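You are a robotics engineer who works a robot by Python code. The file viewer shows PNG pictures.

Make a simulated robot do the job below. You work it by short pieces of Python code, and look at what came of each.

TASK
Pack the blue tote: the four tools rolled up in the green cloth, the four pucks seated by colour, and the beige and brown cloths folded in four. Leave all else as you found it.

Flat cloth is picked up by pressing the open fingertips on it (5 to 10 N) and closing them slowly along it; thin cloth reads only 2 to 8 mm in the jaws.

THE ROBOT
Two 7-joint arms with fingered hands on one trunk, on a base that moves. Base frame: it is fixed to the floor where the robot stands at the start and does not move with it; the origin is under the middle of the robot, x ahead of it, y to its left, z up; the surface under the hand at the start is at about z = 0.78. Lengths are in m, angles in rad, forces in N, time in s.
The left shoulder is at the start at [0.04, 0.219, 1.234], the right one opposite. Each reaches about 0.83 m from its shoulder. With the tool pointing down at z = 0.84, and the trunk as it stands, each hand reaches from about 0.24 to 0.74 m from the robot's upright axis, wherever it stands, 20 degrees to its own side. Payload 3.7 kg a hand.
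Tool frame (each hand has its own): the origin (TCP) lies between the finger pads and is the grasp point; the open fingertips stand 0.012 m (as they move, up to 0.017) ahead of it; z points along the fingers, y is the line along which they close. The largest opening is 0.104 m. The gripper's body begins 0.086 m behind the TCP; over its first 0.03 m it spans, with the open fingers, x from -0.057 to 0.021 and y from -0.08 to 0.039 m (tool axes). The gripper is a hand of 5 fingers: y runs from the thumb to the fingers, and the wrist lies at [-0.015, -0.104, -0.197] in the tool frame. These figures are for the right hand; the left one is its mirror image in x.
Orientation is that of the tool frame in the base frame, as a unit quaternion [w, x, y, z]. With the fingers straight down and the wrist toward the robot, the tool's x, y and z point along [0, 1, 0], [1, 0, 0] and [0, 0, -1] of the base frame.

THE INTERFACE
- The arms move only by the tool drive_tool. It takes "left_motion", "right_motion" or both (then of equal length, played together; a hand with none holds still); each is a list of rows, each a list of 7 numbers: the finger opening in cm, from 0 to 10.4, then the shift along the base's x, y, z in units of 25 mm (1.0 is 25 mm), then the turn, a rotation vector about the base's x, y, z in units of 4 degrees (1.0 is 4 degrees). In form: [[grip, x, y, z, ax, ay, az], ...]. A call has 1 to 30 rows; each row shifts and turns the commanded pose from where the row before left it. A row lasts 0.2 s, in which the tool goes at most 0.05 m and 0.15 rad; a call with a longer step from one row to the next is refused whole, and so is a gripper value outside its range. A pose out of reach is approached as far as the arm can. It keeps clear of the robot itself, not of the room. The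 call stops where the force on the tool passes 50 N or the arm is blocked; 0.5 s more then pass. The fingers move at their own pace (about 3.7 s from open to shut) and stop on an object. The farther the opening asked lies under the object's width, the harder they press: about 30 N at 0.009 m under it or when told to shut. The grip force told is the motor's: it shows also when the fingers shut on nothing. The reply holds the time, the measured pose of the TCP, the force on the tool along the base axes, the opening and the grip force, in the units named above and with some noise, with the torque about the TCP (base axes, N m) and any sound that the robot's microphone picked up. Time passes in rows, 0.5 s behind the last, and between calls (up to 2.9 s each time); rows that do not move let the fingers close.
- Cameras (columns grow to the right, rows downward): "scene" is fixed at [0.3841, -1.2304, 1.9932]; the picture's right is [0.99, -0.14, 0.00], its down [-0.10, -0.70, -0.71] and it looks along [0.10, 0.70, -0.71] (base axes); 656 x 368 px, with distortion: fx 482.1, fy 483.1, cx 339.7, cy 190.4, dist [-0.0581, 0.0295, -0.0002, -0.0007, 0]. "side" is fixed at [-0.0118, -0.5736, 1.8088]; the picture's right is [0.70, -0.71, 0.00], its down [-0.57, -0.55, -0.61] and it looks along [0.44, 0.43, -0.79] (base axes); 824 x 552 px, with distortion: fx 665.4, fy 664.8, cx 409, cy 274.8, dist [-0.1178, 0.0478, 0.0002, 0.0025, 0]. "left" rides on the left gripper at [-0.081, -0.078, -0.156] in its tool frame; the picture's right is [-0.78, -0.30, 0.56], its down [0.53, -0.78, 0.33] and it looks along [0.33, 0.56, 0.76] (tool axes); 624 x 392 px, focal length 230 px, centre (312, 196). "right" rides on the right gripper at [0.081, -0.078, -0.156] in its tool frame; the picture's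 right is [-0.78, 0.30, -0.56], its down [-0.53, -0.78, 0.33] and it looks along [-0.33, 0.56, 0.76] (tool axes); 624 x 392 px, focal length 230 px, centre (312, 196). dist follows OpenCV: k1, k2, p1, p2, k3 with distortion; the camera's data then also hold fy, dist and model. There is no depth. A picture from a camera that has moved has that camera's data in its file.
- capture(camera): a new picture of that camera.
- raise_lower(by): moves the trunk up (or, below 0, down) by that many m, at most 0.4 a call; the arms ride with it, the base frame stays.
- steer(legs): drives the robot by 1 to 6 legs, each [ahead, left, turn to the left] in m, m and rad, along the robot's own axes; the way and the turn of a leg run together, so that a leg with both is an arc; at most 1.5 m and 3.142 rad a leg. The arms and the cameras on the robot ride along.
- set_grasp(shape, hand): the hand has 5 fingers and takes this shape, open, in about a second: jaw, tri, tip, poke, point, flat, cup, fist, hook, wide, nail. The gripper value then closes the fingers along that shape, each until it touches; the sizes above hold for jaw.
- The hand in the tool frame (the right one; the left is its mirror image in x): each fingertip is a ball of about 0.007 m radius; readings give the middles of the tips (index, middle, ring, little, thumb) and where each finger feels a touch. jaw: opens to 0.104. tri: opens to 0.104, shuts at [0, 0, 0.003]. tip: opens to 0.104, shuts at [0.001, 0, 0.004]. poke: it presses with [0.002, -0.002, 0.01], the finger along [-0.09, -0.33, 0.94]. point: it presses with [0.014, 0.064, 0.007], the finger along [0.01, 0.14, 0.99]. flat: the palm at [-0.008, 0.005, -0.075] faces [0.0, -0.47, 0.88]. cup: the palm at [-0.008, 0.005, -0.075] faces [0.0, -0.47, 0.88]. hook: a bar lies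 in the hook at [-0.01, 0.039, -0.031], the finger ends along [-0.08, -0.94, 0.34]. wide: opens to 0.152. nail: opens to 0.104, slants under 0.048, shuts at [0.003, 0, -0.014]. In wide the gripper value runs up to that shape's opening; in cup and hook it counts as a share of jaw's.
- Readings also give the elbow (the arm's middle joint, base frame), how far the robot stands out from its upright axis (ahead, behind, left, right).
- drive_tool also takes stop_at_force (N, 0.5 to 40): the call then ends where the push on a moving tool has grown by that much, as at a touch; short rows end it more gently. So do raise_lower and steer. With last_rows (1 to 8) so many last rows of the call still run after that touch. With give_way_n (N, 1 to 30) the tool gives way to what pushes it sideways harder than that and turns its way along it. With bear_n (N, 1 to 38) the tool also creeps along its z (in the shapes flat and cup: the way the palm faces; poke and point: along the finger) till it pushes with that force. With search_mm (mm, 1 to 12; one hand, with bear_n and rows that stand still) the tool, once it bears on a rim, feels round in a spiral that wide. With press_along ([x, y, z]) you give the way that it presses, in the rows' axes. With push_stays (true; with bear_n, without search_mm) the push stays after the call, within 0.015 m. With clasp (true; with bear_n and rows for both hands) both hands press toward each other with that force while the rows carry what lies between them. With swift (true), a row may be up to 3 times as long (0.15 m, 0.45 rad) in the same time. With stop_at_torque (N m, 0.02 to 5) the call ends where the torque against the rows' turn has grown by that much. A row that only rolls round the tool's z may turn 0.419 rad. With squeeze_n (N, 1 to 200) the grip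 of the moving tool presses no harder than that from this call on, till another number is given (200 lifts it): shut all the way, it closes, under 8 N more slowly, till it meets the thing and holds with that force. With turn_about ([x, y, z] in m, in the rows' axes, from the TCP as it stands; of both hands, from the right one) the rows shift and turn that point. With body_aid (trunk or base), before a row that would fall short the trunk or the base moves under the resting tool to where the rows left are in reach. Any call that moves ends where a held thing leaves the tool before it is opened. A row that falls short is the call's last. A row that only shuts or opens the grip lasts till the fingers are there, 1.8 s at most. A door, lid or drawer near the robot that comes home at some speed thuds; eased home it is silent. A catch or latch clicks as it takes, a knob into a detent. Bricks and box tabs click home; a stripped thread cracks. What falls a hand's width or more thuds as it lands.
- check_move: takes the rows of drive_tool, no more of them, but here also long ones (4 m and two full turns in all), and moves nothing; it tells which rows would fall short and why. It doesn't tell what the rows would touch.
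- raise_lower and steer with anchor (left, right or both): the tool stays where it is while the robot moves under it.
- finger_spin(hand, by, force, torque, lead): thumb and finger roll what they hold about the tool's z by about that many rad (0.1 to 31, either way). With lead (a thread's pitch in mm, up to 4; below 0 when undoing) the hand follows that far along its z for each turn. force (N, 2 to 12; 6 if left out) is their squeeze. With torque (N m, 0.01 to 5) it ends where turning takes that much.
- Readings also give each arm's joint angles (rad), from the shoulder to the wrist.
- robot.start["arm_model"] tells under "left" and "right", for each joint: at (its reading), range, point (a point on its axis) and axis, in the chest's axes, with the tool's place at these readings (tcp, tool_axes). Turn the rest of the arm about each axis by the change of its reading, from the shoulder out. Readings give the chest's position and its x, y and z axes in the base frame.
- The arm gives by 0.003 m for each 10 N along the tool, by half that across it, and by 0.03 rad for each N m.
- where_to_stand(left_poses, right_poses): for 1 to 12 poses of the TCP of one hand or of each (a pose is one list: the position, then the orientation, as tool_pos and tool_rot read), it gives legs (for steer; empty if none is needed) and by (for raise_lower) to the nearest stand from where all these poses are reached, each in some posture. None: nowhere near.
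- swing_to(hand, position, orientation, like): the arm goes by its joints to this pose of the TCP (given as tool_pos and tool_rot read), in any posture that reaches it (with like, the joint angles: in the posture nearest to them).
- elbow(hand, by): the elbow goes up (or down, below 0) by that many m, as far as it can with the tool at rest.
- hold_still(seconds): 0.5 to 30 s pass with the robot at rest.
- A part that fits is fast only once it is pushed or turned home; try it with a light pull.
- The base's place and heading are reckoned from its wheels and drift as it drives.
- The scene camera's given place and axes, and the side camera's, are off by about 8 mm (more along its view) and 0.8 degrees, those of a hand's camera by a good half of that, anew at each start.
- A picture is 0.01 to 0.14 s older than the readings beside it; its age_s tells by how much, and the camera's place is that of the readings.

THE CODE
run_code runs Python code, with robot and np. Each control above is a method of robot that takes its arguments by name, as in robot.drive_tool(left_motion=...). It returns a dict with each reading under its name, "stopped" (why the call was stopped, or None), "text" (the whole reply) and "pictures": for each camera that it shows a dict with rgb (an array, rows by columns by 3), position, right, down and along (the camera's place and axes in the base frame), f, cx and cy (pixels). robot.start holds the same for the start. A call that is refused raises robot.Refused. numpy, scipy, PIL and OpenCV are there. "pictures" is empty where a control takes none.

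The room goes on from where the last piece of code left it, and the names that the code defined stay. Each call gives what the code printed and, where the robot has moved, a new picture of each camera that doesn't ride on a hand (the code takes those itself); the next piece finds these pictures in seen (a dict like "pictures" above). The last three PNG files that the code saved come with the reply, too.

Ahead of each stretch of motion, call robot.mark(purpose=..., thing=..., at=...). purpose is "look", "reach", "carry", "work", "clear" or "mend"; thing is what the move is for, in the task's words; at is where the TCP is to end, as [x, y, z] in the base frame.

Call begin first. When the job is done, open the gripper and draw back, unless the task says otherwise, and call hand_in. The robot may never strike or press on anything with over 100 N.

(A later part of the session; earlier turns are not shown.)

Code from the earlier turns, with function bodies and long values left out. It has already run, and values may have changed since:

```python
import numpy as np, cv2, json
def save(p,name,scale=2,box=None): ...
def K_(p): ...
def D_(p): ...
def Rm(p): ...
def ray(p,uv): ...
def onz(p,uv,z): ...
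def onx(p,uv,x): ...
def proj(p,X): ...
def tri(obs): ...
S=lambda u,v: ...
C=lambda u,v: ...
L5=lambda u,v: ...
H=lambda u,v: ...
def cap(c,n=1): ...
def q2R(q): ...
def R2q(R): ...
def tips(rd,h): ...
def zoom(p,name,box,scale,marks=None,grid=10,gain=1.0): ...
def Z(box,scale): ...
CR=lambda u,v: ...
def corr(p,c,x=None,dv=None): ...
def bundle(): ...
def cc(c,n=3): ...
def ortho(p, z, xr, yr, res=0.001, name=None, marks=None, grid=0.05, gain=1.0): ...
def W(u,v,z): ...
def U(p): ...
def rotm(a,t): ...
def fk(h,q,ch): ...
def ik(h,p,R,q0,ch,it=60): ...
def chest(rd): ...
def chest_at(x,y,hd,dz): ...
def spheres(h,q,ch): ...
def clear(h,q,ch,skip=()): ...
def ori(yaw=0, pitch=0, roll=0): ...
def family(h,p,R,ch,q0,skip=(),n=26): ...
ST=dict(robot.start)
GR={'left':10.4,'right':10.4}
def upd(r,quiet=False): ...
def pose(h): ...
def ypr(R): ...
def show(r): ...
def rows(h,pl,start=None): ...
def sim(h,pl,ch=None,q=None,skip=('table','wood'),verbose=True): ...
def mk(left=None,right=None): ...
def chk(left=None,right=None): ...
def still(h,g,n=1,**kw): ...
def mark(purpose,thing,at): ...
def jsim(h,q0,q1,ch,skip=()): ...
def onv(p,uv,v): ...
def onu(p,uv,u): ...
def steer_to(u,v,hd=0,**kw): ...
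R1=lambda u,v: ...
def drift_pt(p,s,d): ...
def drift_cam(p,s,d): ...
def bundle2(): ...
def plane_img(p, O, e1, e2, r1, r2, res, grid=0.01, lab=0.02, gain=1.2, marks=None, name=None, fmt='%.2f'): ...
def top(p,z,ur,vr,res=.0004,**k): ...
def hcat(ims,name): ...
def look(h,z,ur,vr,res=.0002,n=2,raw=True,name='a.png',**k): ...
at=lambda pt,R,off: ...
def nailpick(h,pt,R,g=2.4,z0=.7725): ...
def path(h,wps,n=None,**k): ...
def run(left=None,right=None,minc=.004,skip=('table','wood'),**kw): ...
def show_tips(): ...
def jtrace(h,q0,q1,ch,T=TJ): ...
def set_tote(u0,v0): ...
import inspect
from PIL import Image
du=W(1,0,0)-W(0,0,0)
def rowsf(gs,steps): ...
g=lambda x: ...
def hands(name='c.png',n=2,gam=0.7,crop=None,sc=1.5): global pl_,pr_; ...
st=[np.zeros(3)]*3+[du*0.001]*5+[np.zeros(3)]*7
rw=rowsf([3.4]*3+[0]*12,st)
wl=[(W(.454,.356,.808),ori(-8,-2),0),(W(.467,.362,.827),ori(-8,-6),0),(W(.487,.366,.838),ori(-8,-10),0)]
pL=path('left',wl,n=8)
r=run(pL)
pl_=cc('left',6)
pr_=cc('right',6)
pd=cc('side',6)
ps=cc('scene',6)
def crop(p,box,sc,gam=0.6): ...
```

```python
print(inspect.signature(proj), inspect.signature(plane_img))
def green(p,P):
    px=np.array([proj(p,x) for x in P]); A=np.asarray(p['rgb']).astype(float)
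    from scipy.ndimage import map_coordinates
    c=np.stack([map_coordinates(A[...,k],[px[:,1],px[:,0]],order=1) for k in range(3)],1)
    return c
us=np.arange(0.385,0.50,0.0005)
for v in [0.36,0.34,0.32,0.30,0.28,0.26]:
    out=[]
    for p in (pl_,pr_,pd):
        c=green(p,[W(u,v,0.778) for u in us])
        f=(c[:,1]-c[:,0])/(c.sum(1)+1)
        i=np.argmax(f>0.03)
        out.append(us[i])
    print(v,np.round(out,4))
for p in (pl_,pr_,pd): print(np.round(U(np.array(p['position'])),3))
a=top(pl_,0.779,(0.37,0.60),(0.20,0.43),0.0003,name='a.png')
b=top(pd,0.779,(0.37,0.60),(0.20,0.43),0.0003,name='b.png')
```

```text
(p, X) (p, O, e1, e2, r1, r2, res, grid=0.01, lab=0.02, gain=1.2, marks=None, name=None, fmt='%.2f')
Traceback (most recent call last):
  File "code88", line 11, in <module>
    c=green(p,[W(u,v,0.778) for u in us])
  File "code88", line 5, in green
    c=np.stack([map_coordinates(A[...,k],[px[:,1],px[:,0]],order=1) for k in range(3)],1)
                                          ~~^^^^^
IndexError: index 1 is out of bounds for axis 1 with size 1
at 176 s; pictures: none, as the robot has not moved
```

```python
def green(p,P):
    px=np.asarray(proj(p,np.array(P))).reshape(-1,2); A=np.asarray(p['rgb']).astype(float)
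    from scipy.ndimage import map_coordinates
    return np.stack([map_coordinates(A[...,k],[px[:,1],px[:,0]],order=1) for k in range(3)],1)
for v in [0.36,0.34,0.32,0.30,0.28,0.26]:
    out=[]
    for p in (pl_,pr_,pd):
        c=green(p,[W(u,v,0.778) for u in us])
        f=(c[:,1]-c[:,0])/(c.sum(1)+1)
        i=np.argmax(f>0.03)
        out.append(us[i])
    print(v,np.round(out,4))
for p in (pl_,pr_,pd): print(np.round(U(np.array(p['position'])),3))
a=top(pl_,0.779,(0.37,0.60),(0.20,0.43),0.0003,name='a.png')
b=top(pd,0.779,(0.37,0.60),(0.20,0.43),0.0003,name='b.png')
```

```text
0.36 [0.4185 0.421  0.4175]
0.34 [0.424  0.4265 0.424 ]
0.32 [0.429 0.431 0.428]
0.3 [0.436 0.438 0.435]
0.28 [0.4435 0.4455 0.443 ]
0.26 [0.451 0.453 0.45 ]
[0.427 0.297 0.998]
[0.427 0.22  1.023]
[ 0.031 -0.57   1.809]
at 176 s; pictures: a.png, b.png
```

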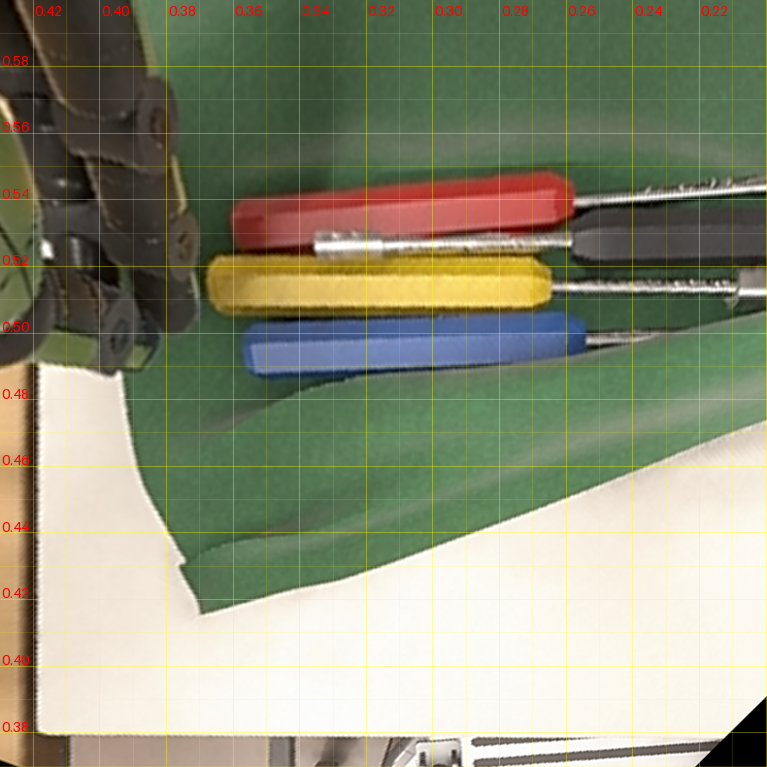

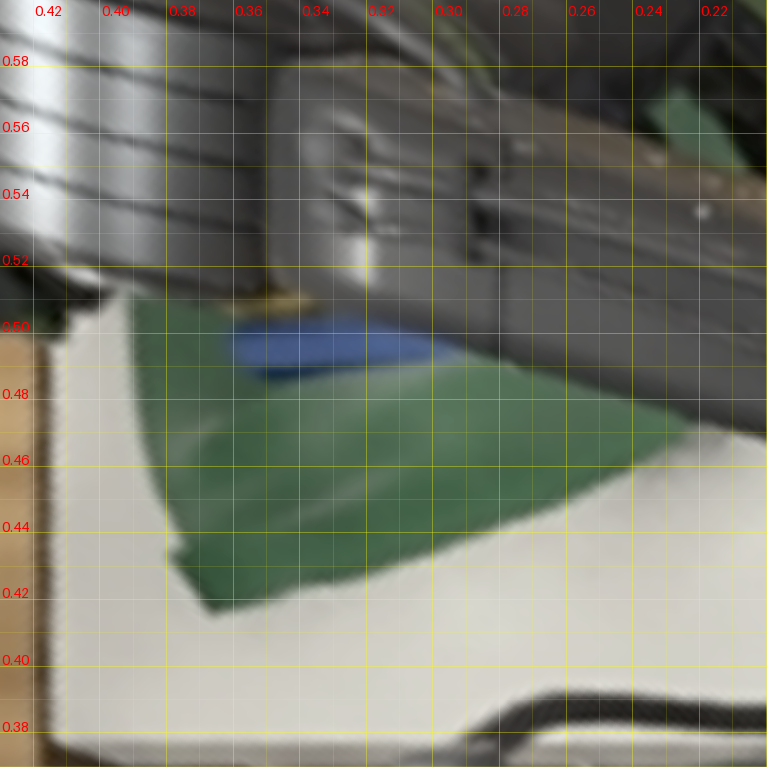

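```python
mark('mend','green cloth (pinch the left corner again)',W(.445,.338,.789))
RL4=ori(-4,0)
pL=path('left',[(W(.458,.346,.822),ori(-6,-3),4.8),(W(.446,.338,.804),RL4,4.8),(W(.447,.338,.790),RL4,4.8)],n=10)
pL=[(p,R,4.8) for p,R,g in pL]
r=run(pL,squeeze_n=7)
print(ST['left_fingertips'])
robot.capture(camera='left'); ims=[crop(cc('left',1),(240,130,440,330),3)]
st=[np.zeros(3)]*3+[du*0.001]*8+[np.zeros(3)]*5
rw=rowsf([4.8]*3+[0]*13,st)
r=robot.drive_tool(left_motion=rw,bear_n=8,squeeze_n=7); upd(r); GR['left']=0
print(ST['left_fingertips'],r.get('left_touch'))
robot.capture(camera='left'); ims.append(crop(cc('left',1),(240,130,440,330),3))
hcat(ims,'a.png')
```

```text
t 178.7 stopped: None | base [0.1195, 0.1143, 0.008] chest z 1.2047
  left uvz [0.4473 0.3374 0.7924] ypr [-4.3  0.1  0.2] F [-1.1, 0.3, 5.2] w 0.046 gf 0.0 elb [0.22 0.61 1.07] q [ 0.63  1.05 -1.4   2.24  0.16 -1.12  1.31] (0.125, 'shelf', 'wrist')
  right uvz [0.4866 0.1485 0.8505] ypr [ 8.  -9.9 -0. ] F [-0.7, 0.2, 0.0] w 0.0 gf 29.2 elb [ 0.35 -0.14  0.95] q [ 0.58  0.23 -1.04  2.    0.23 -1.82  1.05] (0.028, 'shelf', 'wrist')
   {'left_touch': [None, [0.0109, 0.045, -0.0001], None, None, None], "left joints allow a turn about the tool's z of": [0.873, -1.047], 'stops so far': '1, the hardest at 52 N'}
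[[-0.0064, 0.0307, 0.0035], [0.0112, 0.0301, 0.0037], [0.0283, 0.0318, -0.0006], [0.0433, 0.0348, -0.0124], [0.0005, -0.0324, 0.0036]]
t 182.2 stopped: None | base [0.1195, 0.1143, 0.008] chest z 1.2047
  left uvz [0.4548 0.3372 0.7903] ypr [-4.3 -0.4  0.1] F [-1.3, -0.2, 7.7] w 0.0 gf 8.1 elb [0.22 0.61 1.06] q [ 0.64  1.03 -1.4   2.22  0.19 -1.11  1.29] (0.121, 'shelf', 'wrist')
  right uvz [0.4868 0.1484 0.8505] ypr [ 8.  -9.9 -0. ] F [-0.6, 0.4, 0.0] w 0.0 gf 30.2 elb [ 0.35 -0.14  0.95] q [ 0.58  0.23 -1.04  2.    0.23 -1.82  1.05] (0.028, 'shelf', 'wrist')
   {'left_mean force': [-0.3, -0.26, 7.68], 'right_mean force': [-0.52, 0.41, 0.14], "left joints allow a turn about the tool's z of": [0.873, -1.047], 'stops so far': '1, the hardest at 52 N'}
[[-0.0066, 0.004, 0.0054], [0.0111, 0.0038, 0.0026], [0.027, -0.001, 0.0009], [0.0409, 0.0016, -0.0121], [-0.0001, -0.0088, 0.0036]] None
at 182 s; pictures: scene, side, a.png
```

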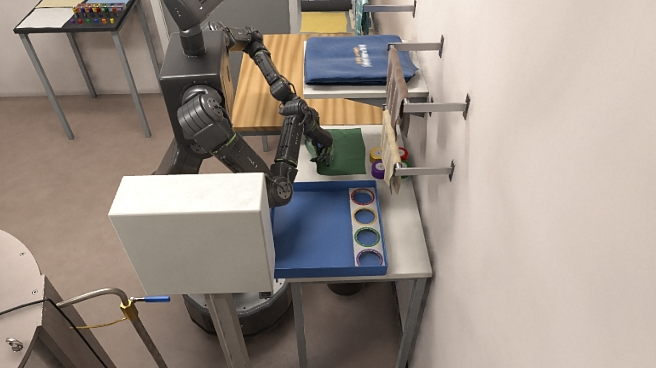

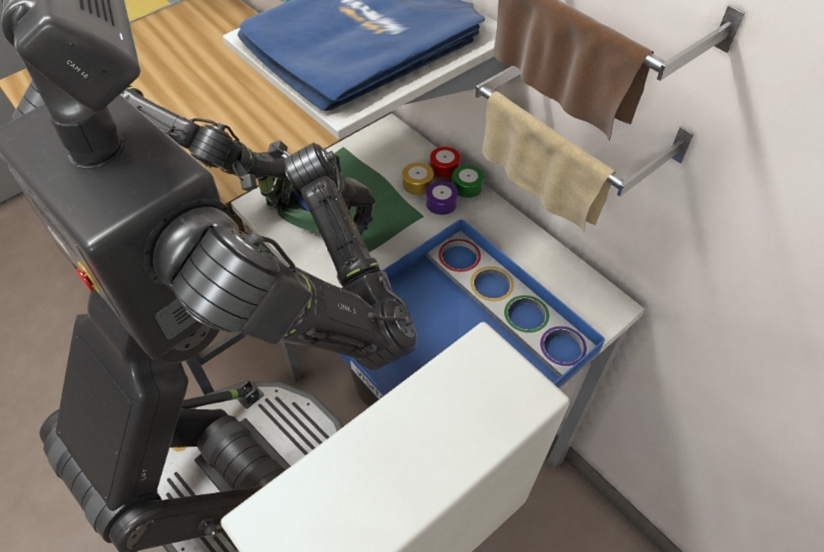

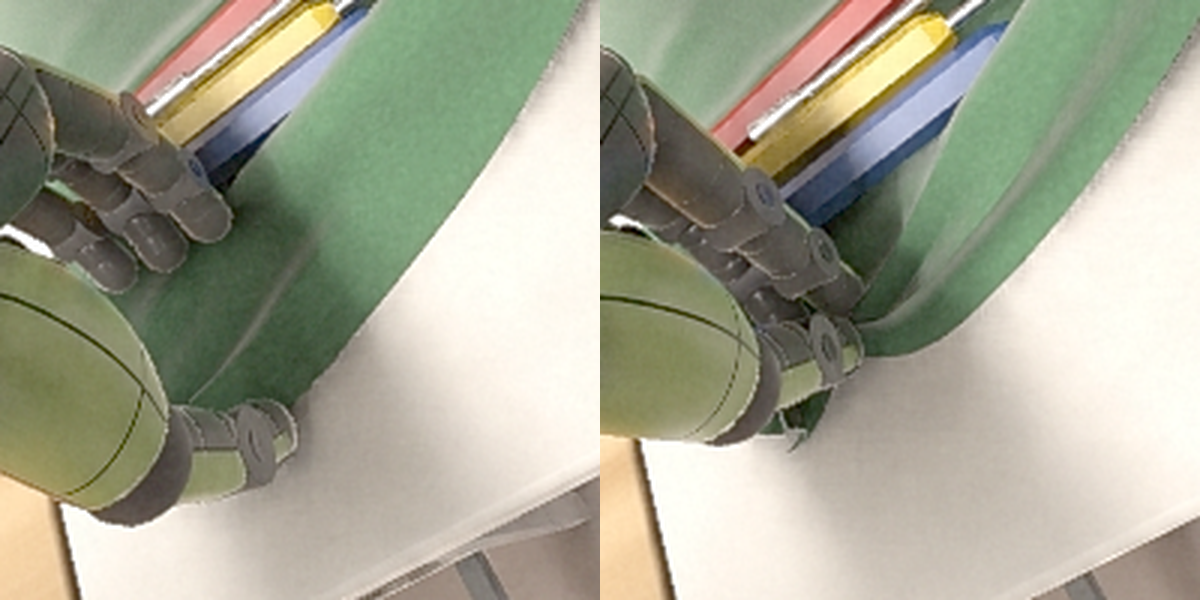

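```python
r=robot.drive_tool(left_motion=rowsf([0]*3,[np.zeros(3)]*3),bear_n=5,squeeze_n=18); upd(r)
print(ST['left_fingertips'],r.get('left_touch'))
robot.capture(camera='left'); ims=[crop(cc('left',1),(240,130,440,330),3)]
r=robot.drive_tool(left_motion=rowsf([0]*4,[np.array([0.0005,0,0.003])]*4)); upd(r)
print(ST['left_fingertips'],r.get('left_touch'))
robot.capture(camera='left'); ims.append(crop(cc('left',1),(240,130,440,330),3))
ims.append(crop(cc('right',2),(0,20,150,170),4))
hcat(ims,'a.png')
```

```text
t 183.2 stopped: None | base [0.1195, 0.1143, 0.008] chest z 1.2048
  left uvz [0.4555 0.3363 0.7907] ypr [-4.3 -0.3 -0. ] F [0.1, -0.8, 2.6] w 0.0 gf 18.4 elb [0.22 0.61 1.06] q [ 0.64  1.03 -1.4   2.22  0.18 -1.11  1.29] (0.121, 'shelf', 'wrist')
  right uvz [0.4872 0.1487 0.8503] ypr [ 8.  -9.9 -0. ] F [-0.8, 0.8, 0.1] w 0.0 gf 31.0 elb [ 0.35 -0.14  0.95] q [ 0.58  0.23 -1.04  2.    0.23 -1.82  1.05] (0.028, 'shelf', 'wrist')
   {'left_mean force': [0.01, -0.4, 5.26], 'right_mean force': [-0.65, 0.66, 0.06], "left joints allow a turn about the tool's z of": [0.873, -1.047], 'stops so far': '1, the hardest at 52 N'}
[[-0.0025, 0.0017, 0.0037], [0.0102, 0.0049, 0.0038], [0.027, -0.001, 0.0009], [0.0409, 0.0016, -0.0121], [0.005, -0.0074, 0.0027]] None
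t 184.8 stopped: None | base [0.1195, 0.1143, 0.008] chest z 1.2048
  left uvz [0.4565 0.338  0.8014] ypr [-4.3 -0.4  0.2] F [0.0, -0.3, -0.3] w 0.0 gf 18.1 elb [0.22 0.61 1.07] q [ 0.66  1.04 -1.38  2.24  0.22 -1.13  1.27] (0.111, 'shelf', 'wrist')
  right uvz [0.4871 0.1485 0.8503] ypr [ 8.  -9.9 -0. ] F [-0.5, 0.5, 0.1] w 0.0 gf 30.0 elb [ 0.35 -0.14  0.95] q [ 0.58  0.23 -1.04  2.    0.22 -1.82  1.05] (0.028, 'shelf', 'wrist')
   {"left joints allow a turn about the tool's z of": [0.873, -1.047], 'stops so far': '1, the hardest at 52 N'}
[[-0.0054, 0.0029, 0.0043], [0.0121, 0.0052, 0.0051], [0.027, -0.001, 0.0009], [0.0409, 0.0016, -0.0121], [0.0038, -0.0071, 0.0032]] None
at 185 s; pictures: scene, side, a.png
```

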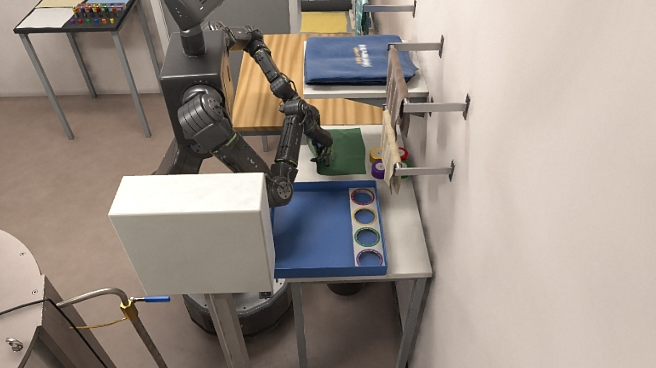

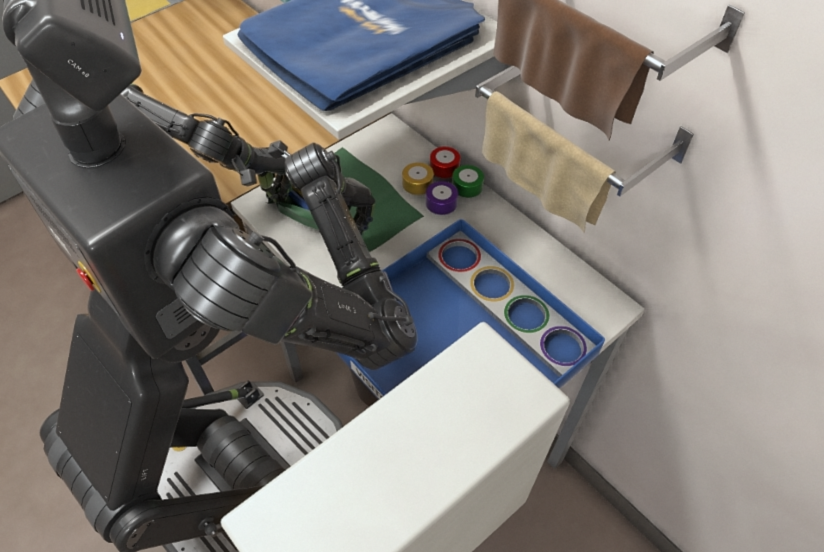

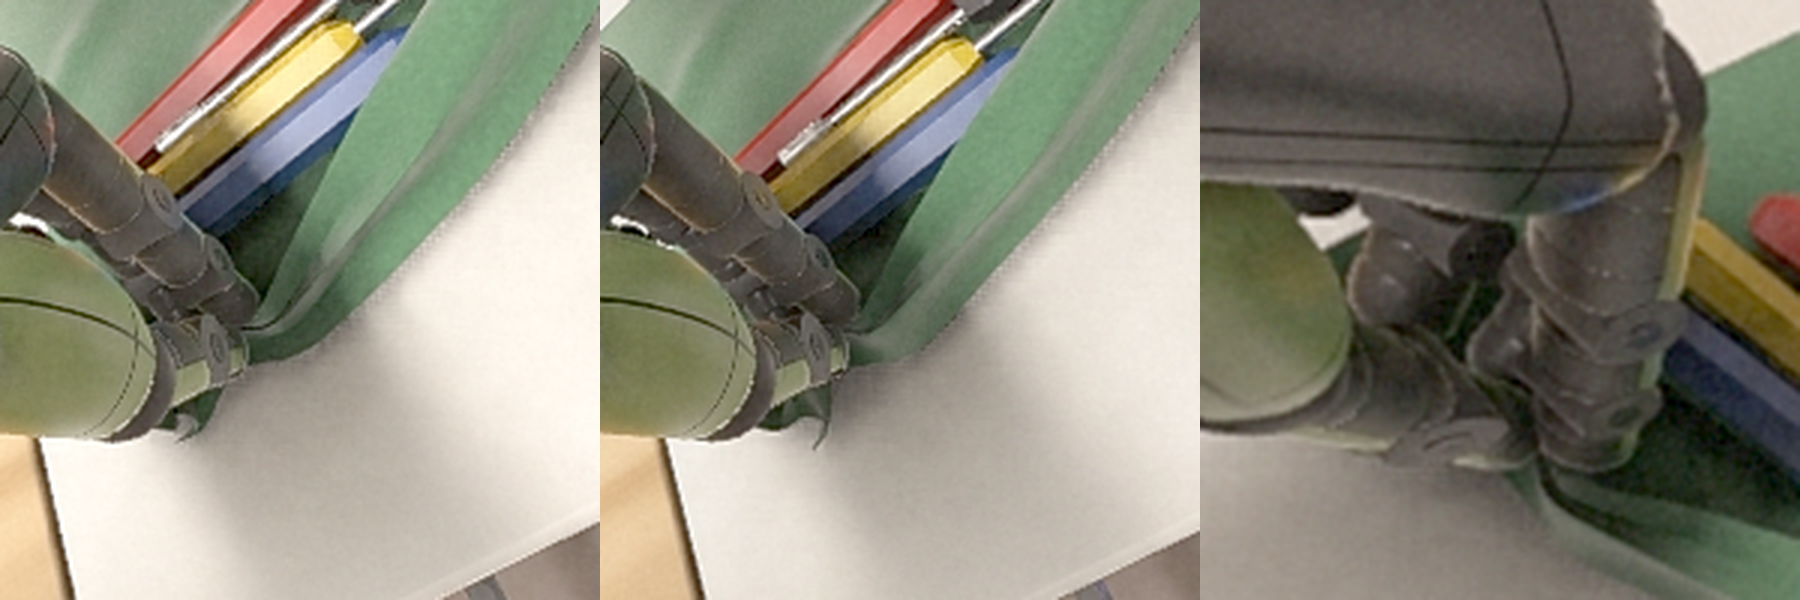

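```python
mark('work','green cloth (roll the near edge over the tools)',W(.556,.15,.808))
wl=[(W(.464,.339,.815),ori(-5,-2,-1),0),(W(.48,.341,.823),ori(-6,-5,-3),0),(W(.503,.343,.823),ori(-7,-8,-4),0)]
wr=[(W(.505,.149,.848),ori(8,-11,2),0),(W(.52,.149,.842),ori(8,-12,4),0)]
pL=path('left',wl,n=8); pR=path('right',wr,n=8)
chk(pL,pR)
r=run(pL,pR)
print(ST['left_fingertips'],r.get('left_touch'))
robot.capture(camera='left')
hands(n=1)
```

```text
sim left 8 rows worst (0.059, 'shelf', 'wrist', 7) ikerr 0.0002 elbow [0.26 0.61 1.08] q [ 0.85  1.   -1.34  2.07  0.67 -1.07  1.02]
 sim right 8 rows worst (0.028, 'shelf', 'wrist', 0) ikerr 0.0001 elbow [ 0.35 -0.14  0.95] q [ 0.59  0.24 -0.96  1.88  0.32 -1.7   1.  ]
 check: ['every row is in reach']
t 186.8 stopped: None | base [0.1195, 0.1143, 0.008] chest z 1.2046
  left uvz [0.5033 0.343  0.8223] ypr [-6.8 -7.6 -3.6] F [0.2, -0.3, 0.1] w 0.0 gf 18.1 elb [0.25 0.61 1.08] q [ 0.84  1.01 -1.32  2.08  0.65 -1.07  1.02] (0.059, 'shelf', 'wrist')
  right uvz [0.5202 0.1493 0.8414] ypr [  8.  -11.8   3.9] F [-0.6, 0.7, 0.3] w 0.0 gf 30.0 elb [ 0.35 -0.14  0.95] q [ 0.59  0.24 -0.96  1.89  0.31 -1.7   1.  ] (0.035, 'shelf', 'wrist')
   {"left joints allow a turn about the tool's z of": [3.665, -2.094], "right joints allow a turn about the tool's z of": [0.524, -3.84], 'stops so far': '1, the hardest at 52 N'}
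[[-0.0054, 0.0029, 0.0043], [0.0121, 0.0052, 0.0051], [0.027, -0.001, 0.0009], [0.0409, 0.0016, -0.0121], [0.0038, -0.0071, 0.0032]] None
at 187 s; pictures: scene, side, c.png
```

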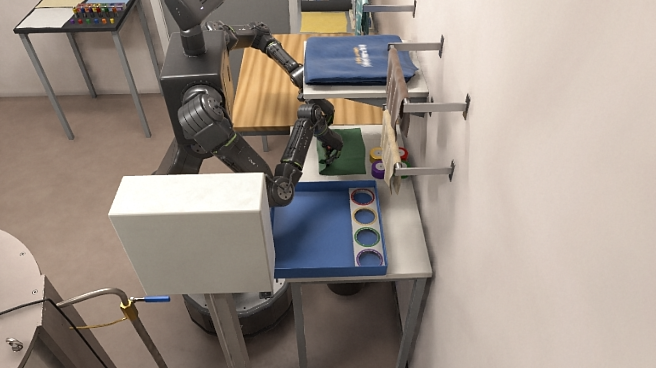

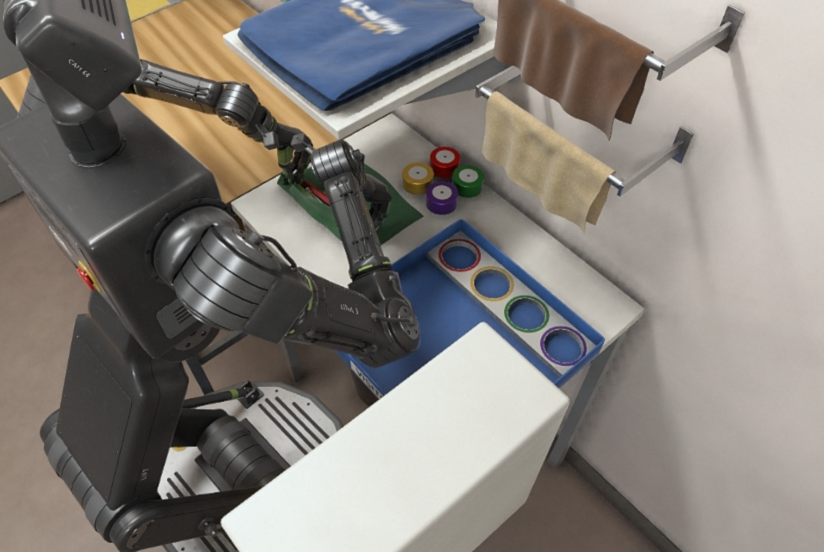

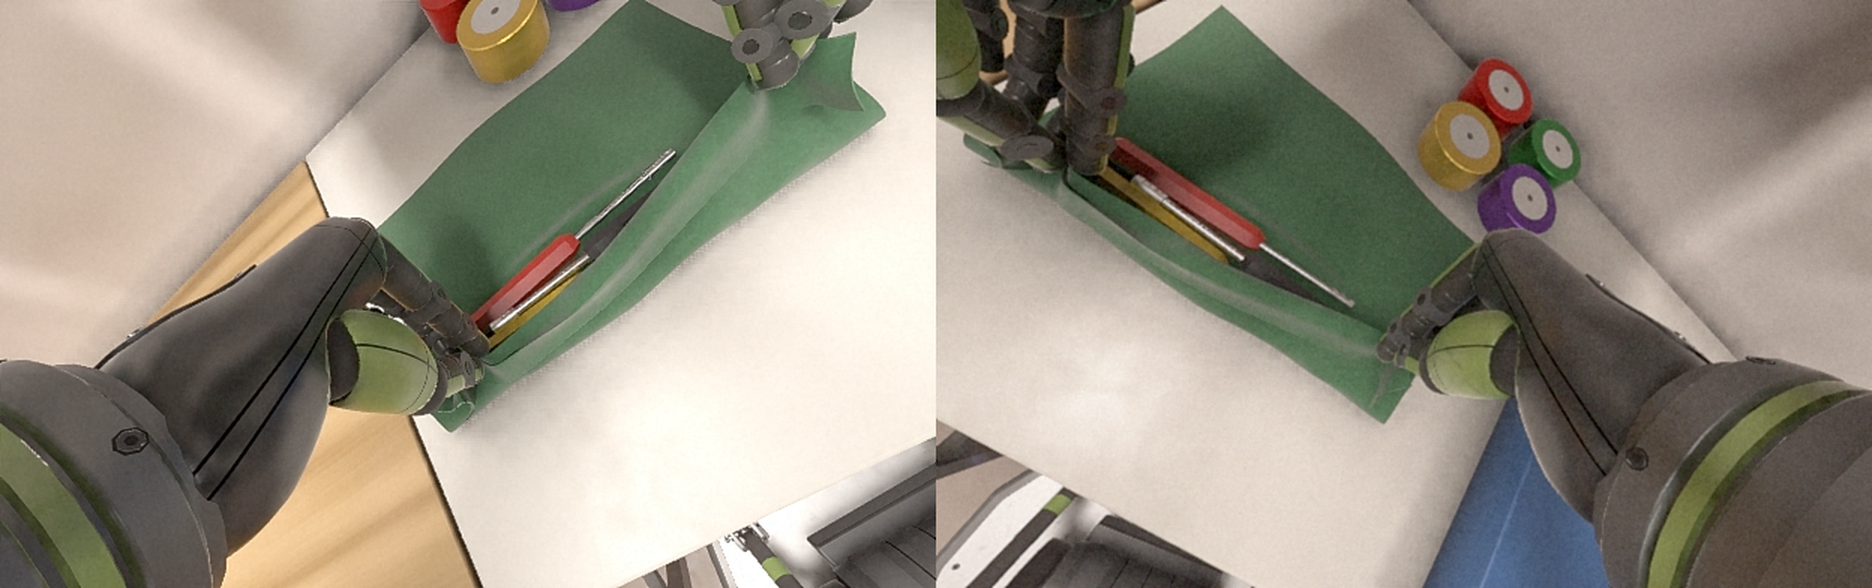

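```python
wl=[(W(.53,.345,.820),ori(-7,-11,-5),0),(W(.553,.346,.812),ori(-8,-14,-6),0)]
wr=[(W(.543,.149,.828),ori(8,-14,5),0),(W(.558,.149,.810),ori(8,-16,6),0)]
pL=path('left',wl,n=8); pR=path('right',wr,n=8)
chk(pL,pR)
r=run(pL,pR)
print(ST['left_fingertips'],r.get('left_touch'))
robot.capture(camera='left')
hands(n=2)
a=top(pl_,0.793,(0.45,0.70),(0.10,0.42),0.0004,name='a.png')
```

```text
sim left 8 rows worst (0.059, 'shelf', 'wrist', 1) ikerr 0.0002 elbow [0.29 0.59 1.08] q [ 0.94  0.87 -1.32  1.78  0.92 -1.06  0.79]
 sim right 8 rows worst (0.038, 'shelf', 'wrist', 0) ikerr 0.0001 elbow [ 0.36 -0.13  0.96] q [ 0.62  0.22 -0.91  1.66  0.4  -1.56  0.91]
 check: ['every row is in reach']
t 188.9 stopped: None | base [0.1195, 0.1143, 0.008] chest z 1.2042
  left uvz [0.5529 0.3459 0.8119] ypr [ -7.7 -14.2  -6.1] F [0.4, -0.1, 0.2] w 0.0 gf 17.4 elb [0.29 0.59 1.08] q [ 0.95  0.88 -1.33  1.8   0.92 -1.05  0.81] (0.064, 'shelf', 'fore')
  right uvz [0.5575 0.1489 0.8105] ypr [  8.1 -16.2   6. ] F [-0.6, 0.2, 0.3] w 0.0 gf 30.1 elb [ 0.36 -0.13  0.96] q [ 0.61  0.22 -0.9   1.67  0.39 -1.57  0.91] (0.065, 'shelf', 'wrist')
   {"left joints allow a turn about the tool's z of": [2.443, -2.793], "right joints allow a turn about the tool's z of": [0.873, -2.269], 'stops so far': '1, the hardest at 52 N'}
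[[-0.0054, 0.0029, 0.0043], [0.0121, 0.0052, 0.0051], [0.027, -0.001, 0.0009], [0.0409, 0.0016, -0.0121], [0.0044, -0.0056, 0.0029]] None
at 189 s; pictures: scene, side, c.png, a.png
```

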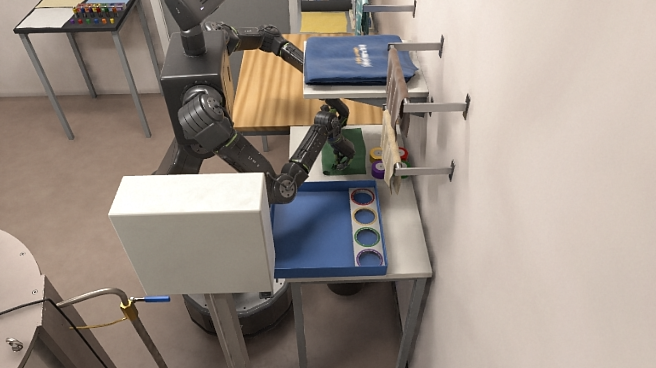

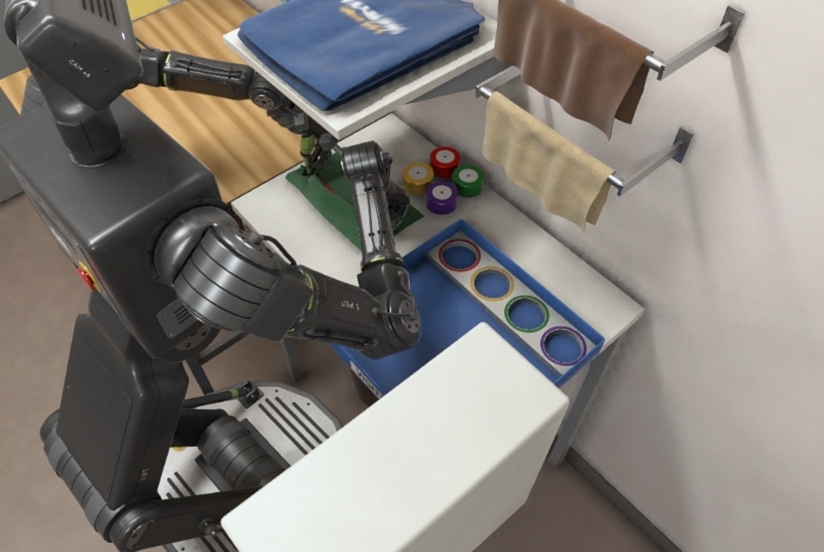

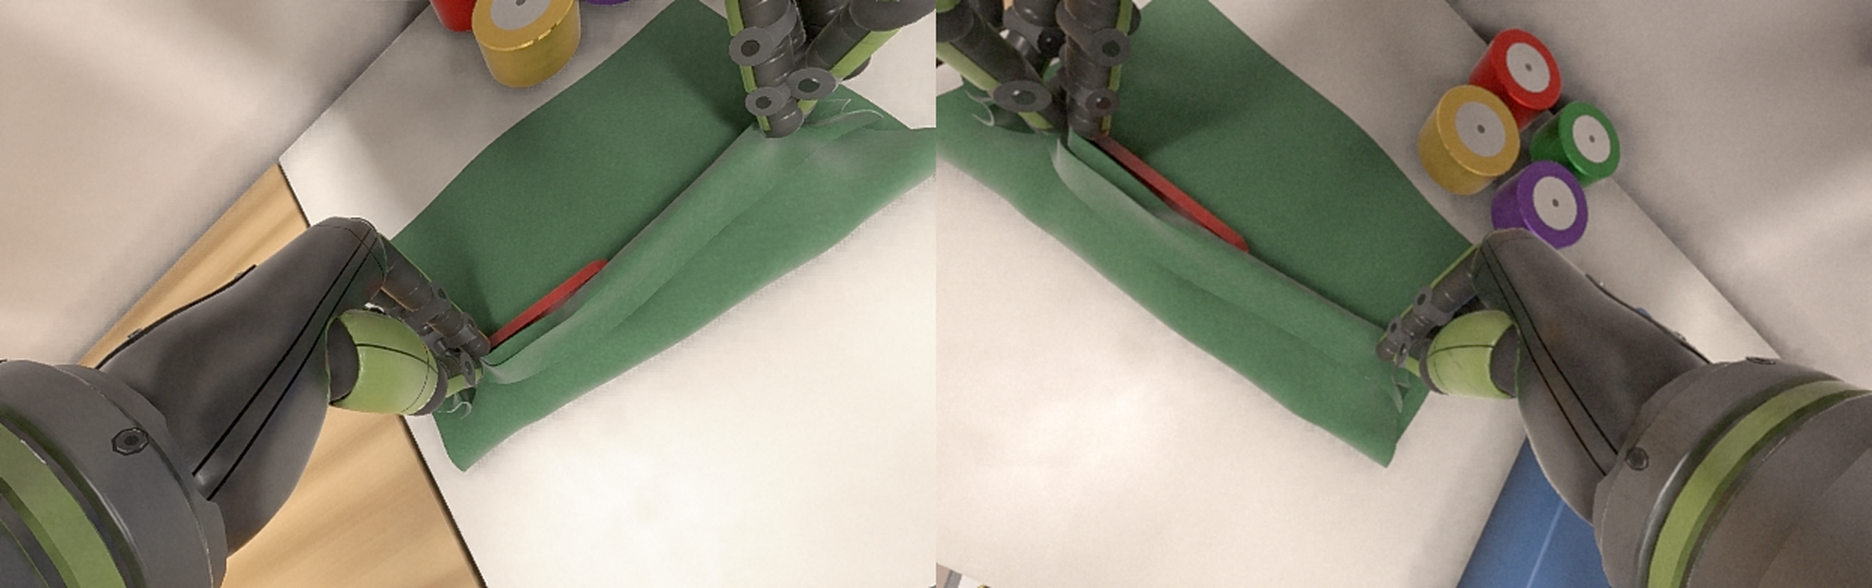

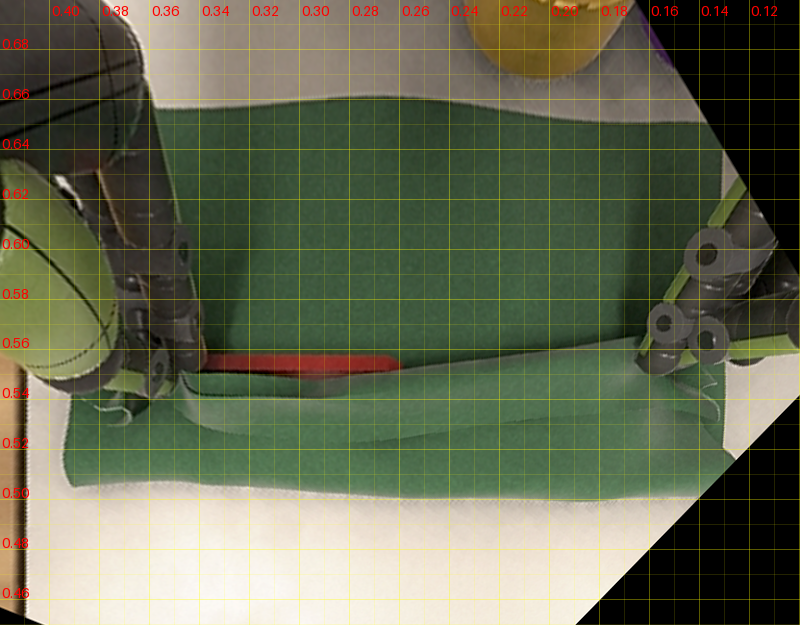

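```python
a=top(pl_,0.7775,(0.56,0.74),(0.08,0.42),0.0004)
b=top(pr_,0.781,(0.56,0.74),(0.08,0.42),0.0004)
pd=cc('side',4)
c=top(pd,0.778,(0.56,0.74),(0.08,0.42),0.0004)
im=Image.new('RGB',(a.width,a.height*3)); im.paste(a,(0,0)); im.paste(b,(0,a.height)); im.paste(c,(0,2*a.height)); im.save('a.png')
# right hand outline seen from the left camera in its tool plane
pR_,RR_=pose('right')
plane_img(pl_,pR_+RR_@np.array([0.012,0,0]),RR_[:,1],-RR_[:,2],(-0.07,0.08),(-0.02,0.09),0.0002,name='b.png')
```

```text
at 189 s; pictures: a.png, b.png
```

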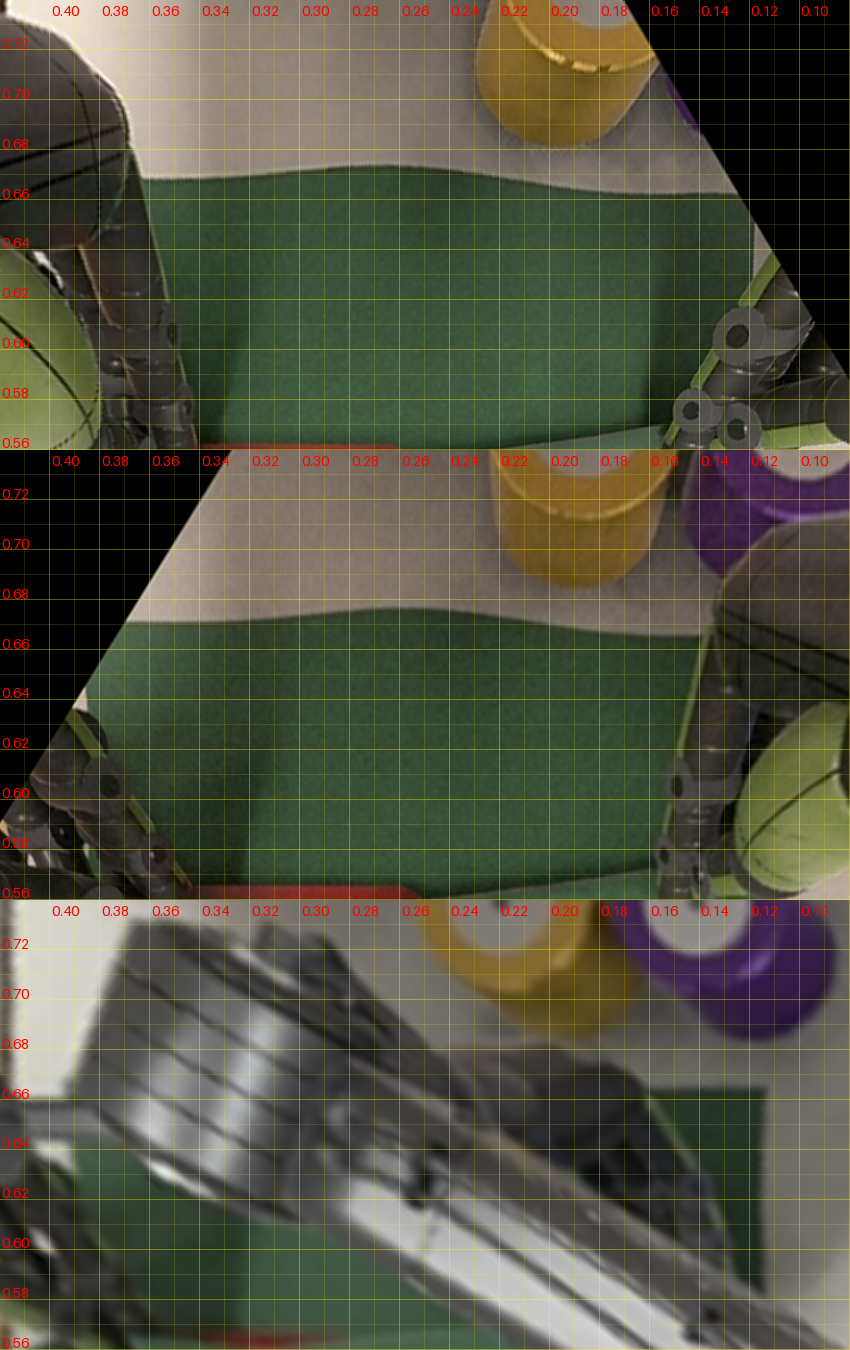

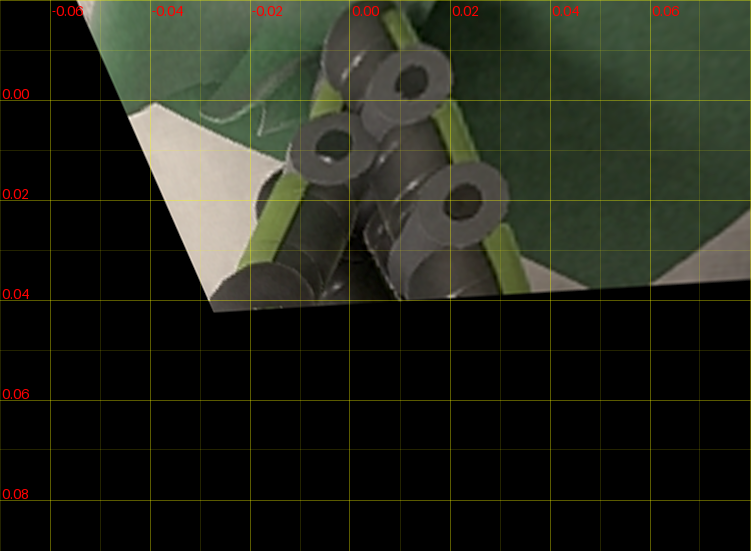

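```python
mark('reach','green cloth (far edge)',W(.635,.151,.80))
RLf=ori(-8,0); RRf=ori(-8,0)
wl=[(W(.578,.346,.811),ori(-8,-12,-5),3.0),(W(.605,.351,.811),ori(-8,-7,-3),3.0),(W(.640,.362,.803),RLf,3.0)]
wr=[(W(.583,.149,.809),ori(5,-13,5),3.0),(W(.607,.150,.810),ori(0,-7,3),3.0),(W(.634,.152,.806),RRf,3.0)]
pL=path('left',wl,n=13); pR=path('right',wr,n=13)
pL=[(p,R,3.0) for p,R,g in pL]; pR=[(p,R,3.0) for p,R,g in pR]
# let the fingers begin to open before the hands move on
pL=[(pose('left')[0],pose('left')[1],3.0)]*2+pL; pR=[(pose('right')[0],pose('right')[1],3.0)]*2+pR
chk(pL,pR)
r=run(pL,pR)
print(ST['left_fingertips'],ST['right_fingertips'])
robot.capture(camera='left')
hands(n=2)
a=top(pl_,0.79,(0.47,0.72),(0.10,0.42),0.0004,name='a.png')
b=top(pr_,0.793,(0.47,0.72),(0.10,0.42),0.0004,name='b.png')
```

```text
sim left 15 rows worst (0.065, 'shelf', 'fore', 0) ikerr 0.0002 elbow [0.31 0.57 1.07] q [ 0.94  0.78 -1.33  1.59  0.67 -0.86  0.79]
 sim right 15 rows worst (0.063, 'brk1', 'wrist', 5) ikerr 0.0002 elbow [ 0.37 -0.09  0.96] q [ 0.67  0.1  -0.98  1.46  0.02 -1.5   1.15]
 check: ['every row is in reach']
t 193.1 stopped: None | base [0.1195, 0.1143, 0.008] chest z 1.2046
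  left uvz [0.6401 0.3621 0.8031] ypr [-8.3 -0.1 -0.2] F [0.3, -0.1, -0.1] w 0.0298 gf 0.1 elb [0.31 0.57 1.07] q [ 0.93  0.79 -1.31  1.6   0.68 -0.86  0.78] (0.072, 'brk2', 'wrist')
  right uvz [0.6344 0.1515 0.8062] ypr [-8.2 -0.   0.2] F [-0.4, -0.1, 0.0] w 0.0304 gf 0.0 elb [ 0.37 -0.1   0.96] q [ 0.68  0.11 -0.99  1.47  0.02 -1.51  1.16] (0.075, 'toteL', 'knuckle')
   {"left joints allow a turn about the tool's z of": [1.745, -2.443], "right joints allow a turn about the tool's z of": [1.047, -2.443], 'stops so far': '1, the hardest at 52 N'}
[[-0.0058, 0.022, 0.0035], [0.0112, 0.0214, 0.0037], [0.0263, 0.0212, 0.0003], [0.0434, 0.0251, -0.0122], [0.0003, -0.0226, 0.0035]] [[0.0067, 0.0222, 0.0041], [-0.011, 0.0219, 0.0039], [-0.0269, 0.0231, 0.0008], [-0.0432, 0.0238, -0.0122], [0.0001, -0.0227, 0.0026]]
at 193 s; pictures: scene, side, c.png, a.png, b.png
```

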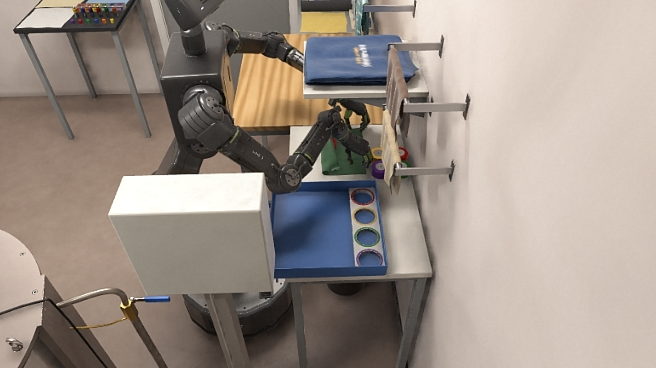

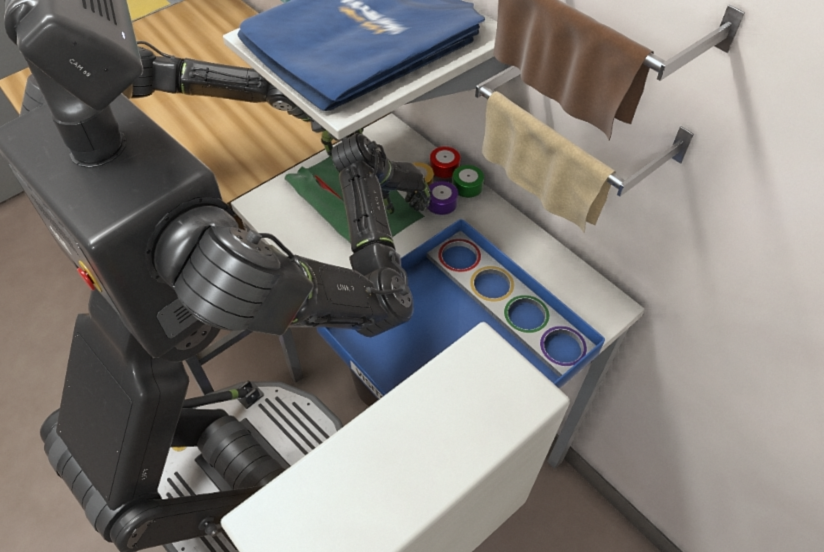

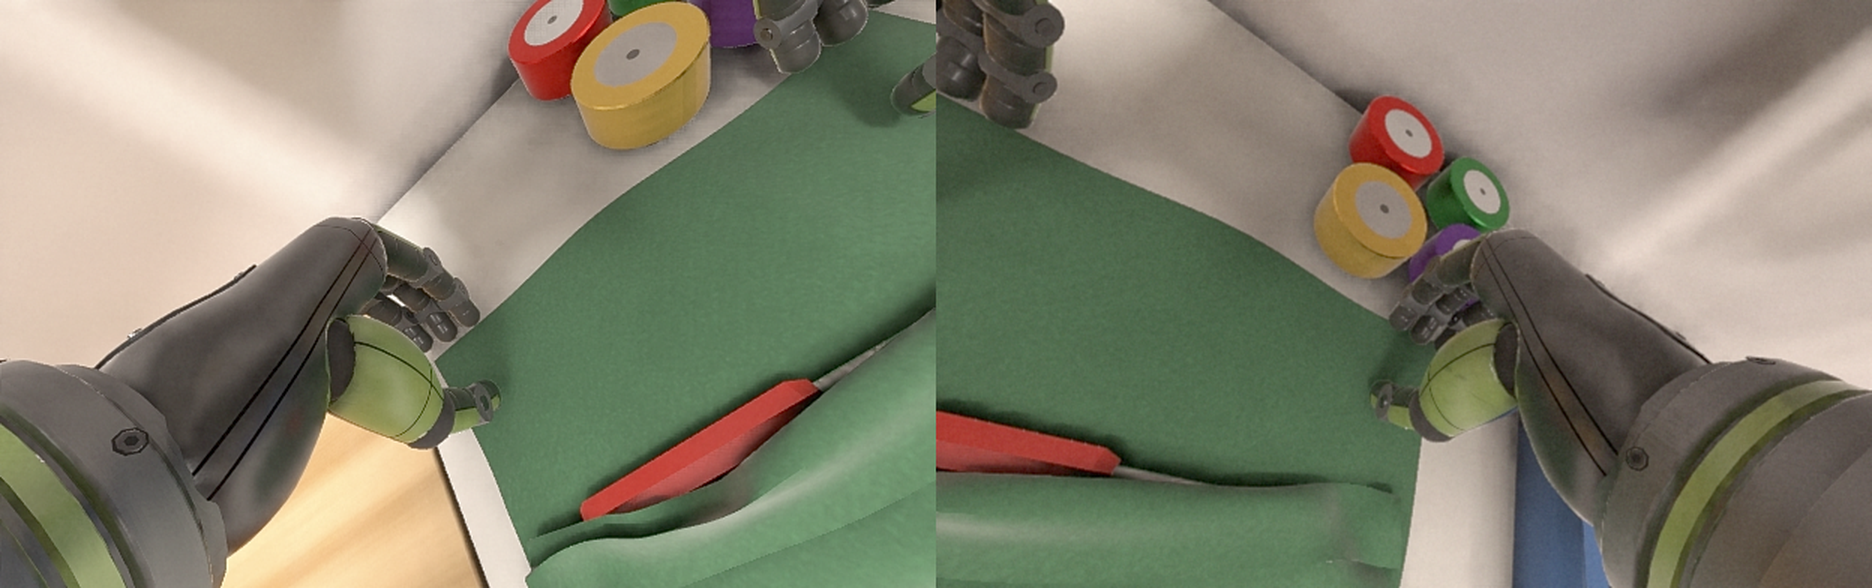

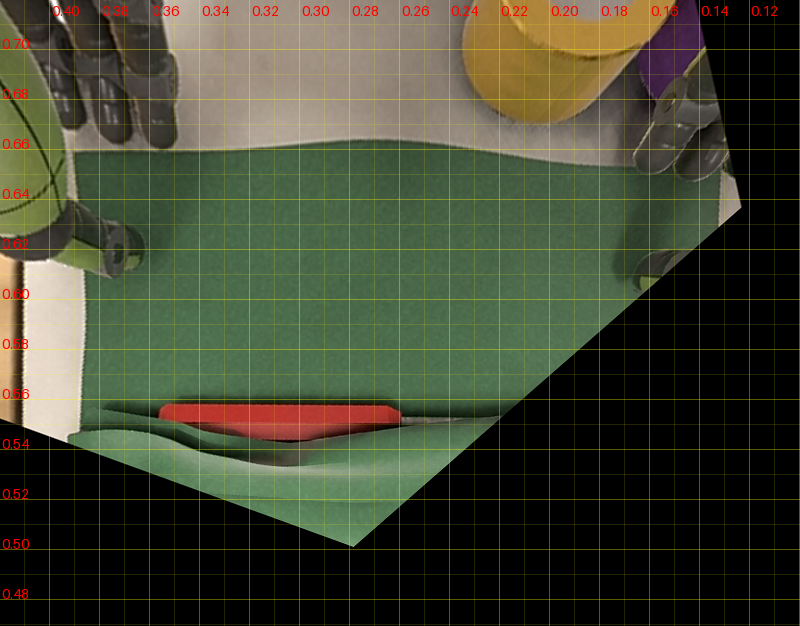

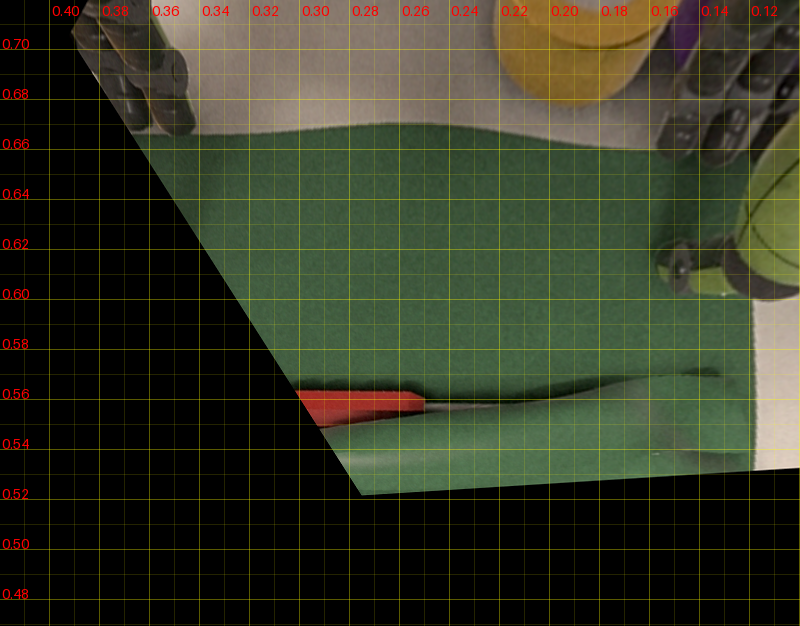

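```python
pd=cc('side',8); ps=cc('scene',8)
hcat([crop(pd,(270,140,430,270),7),crop(ps,(305,120,385,185),14)],'a.png')
pl_=cc('left',4); pr_=cc('right',4)
def topg(p,z,ur,vr,res,gam=0.7,con=1.6,**k):
    q=dict(p); A=np.asarray(p['rgb']).astype(float)
    q['rgb']=np.clip((A-60)*con+90,0,255)
    return top(q,z,ur,vr,res,**k)
a=topg(pl_,0.797,(0.48,0.60),(0.10,0.42),0.0002)
b=topg(pr_,0.80,(0.48,0.60),(0.10,0.42),0.0002)
im=Image.new('RGB',(a.width,a.height*2)); im.paste(a,(0,0)); im.paste(b,(0,a.height)); im.save('b.png')
```

```text
code21:9: RuntimeWarning: invalid value encountered in power
  im=Image.fromarray((255*(im/255.)**(1/gain)).astype(np.uint8)); d=ImageDraw.Draw(im,'RGBA')
code21:9: RuntimeWarning: invalid value encountered in cast
  im=Image.fromarray((255*(im/255.)**(1/gain)).astype(np.uint8)); d=ImageDraw.Draw(im,'RGBA')
at 193 s; pictures: b.png
```

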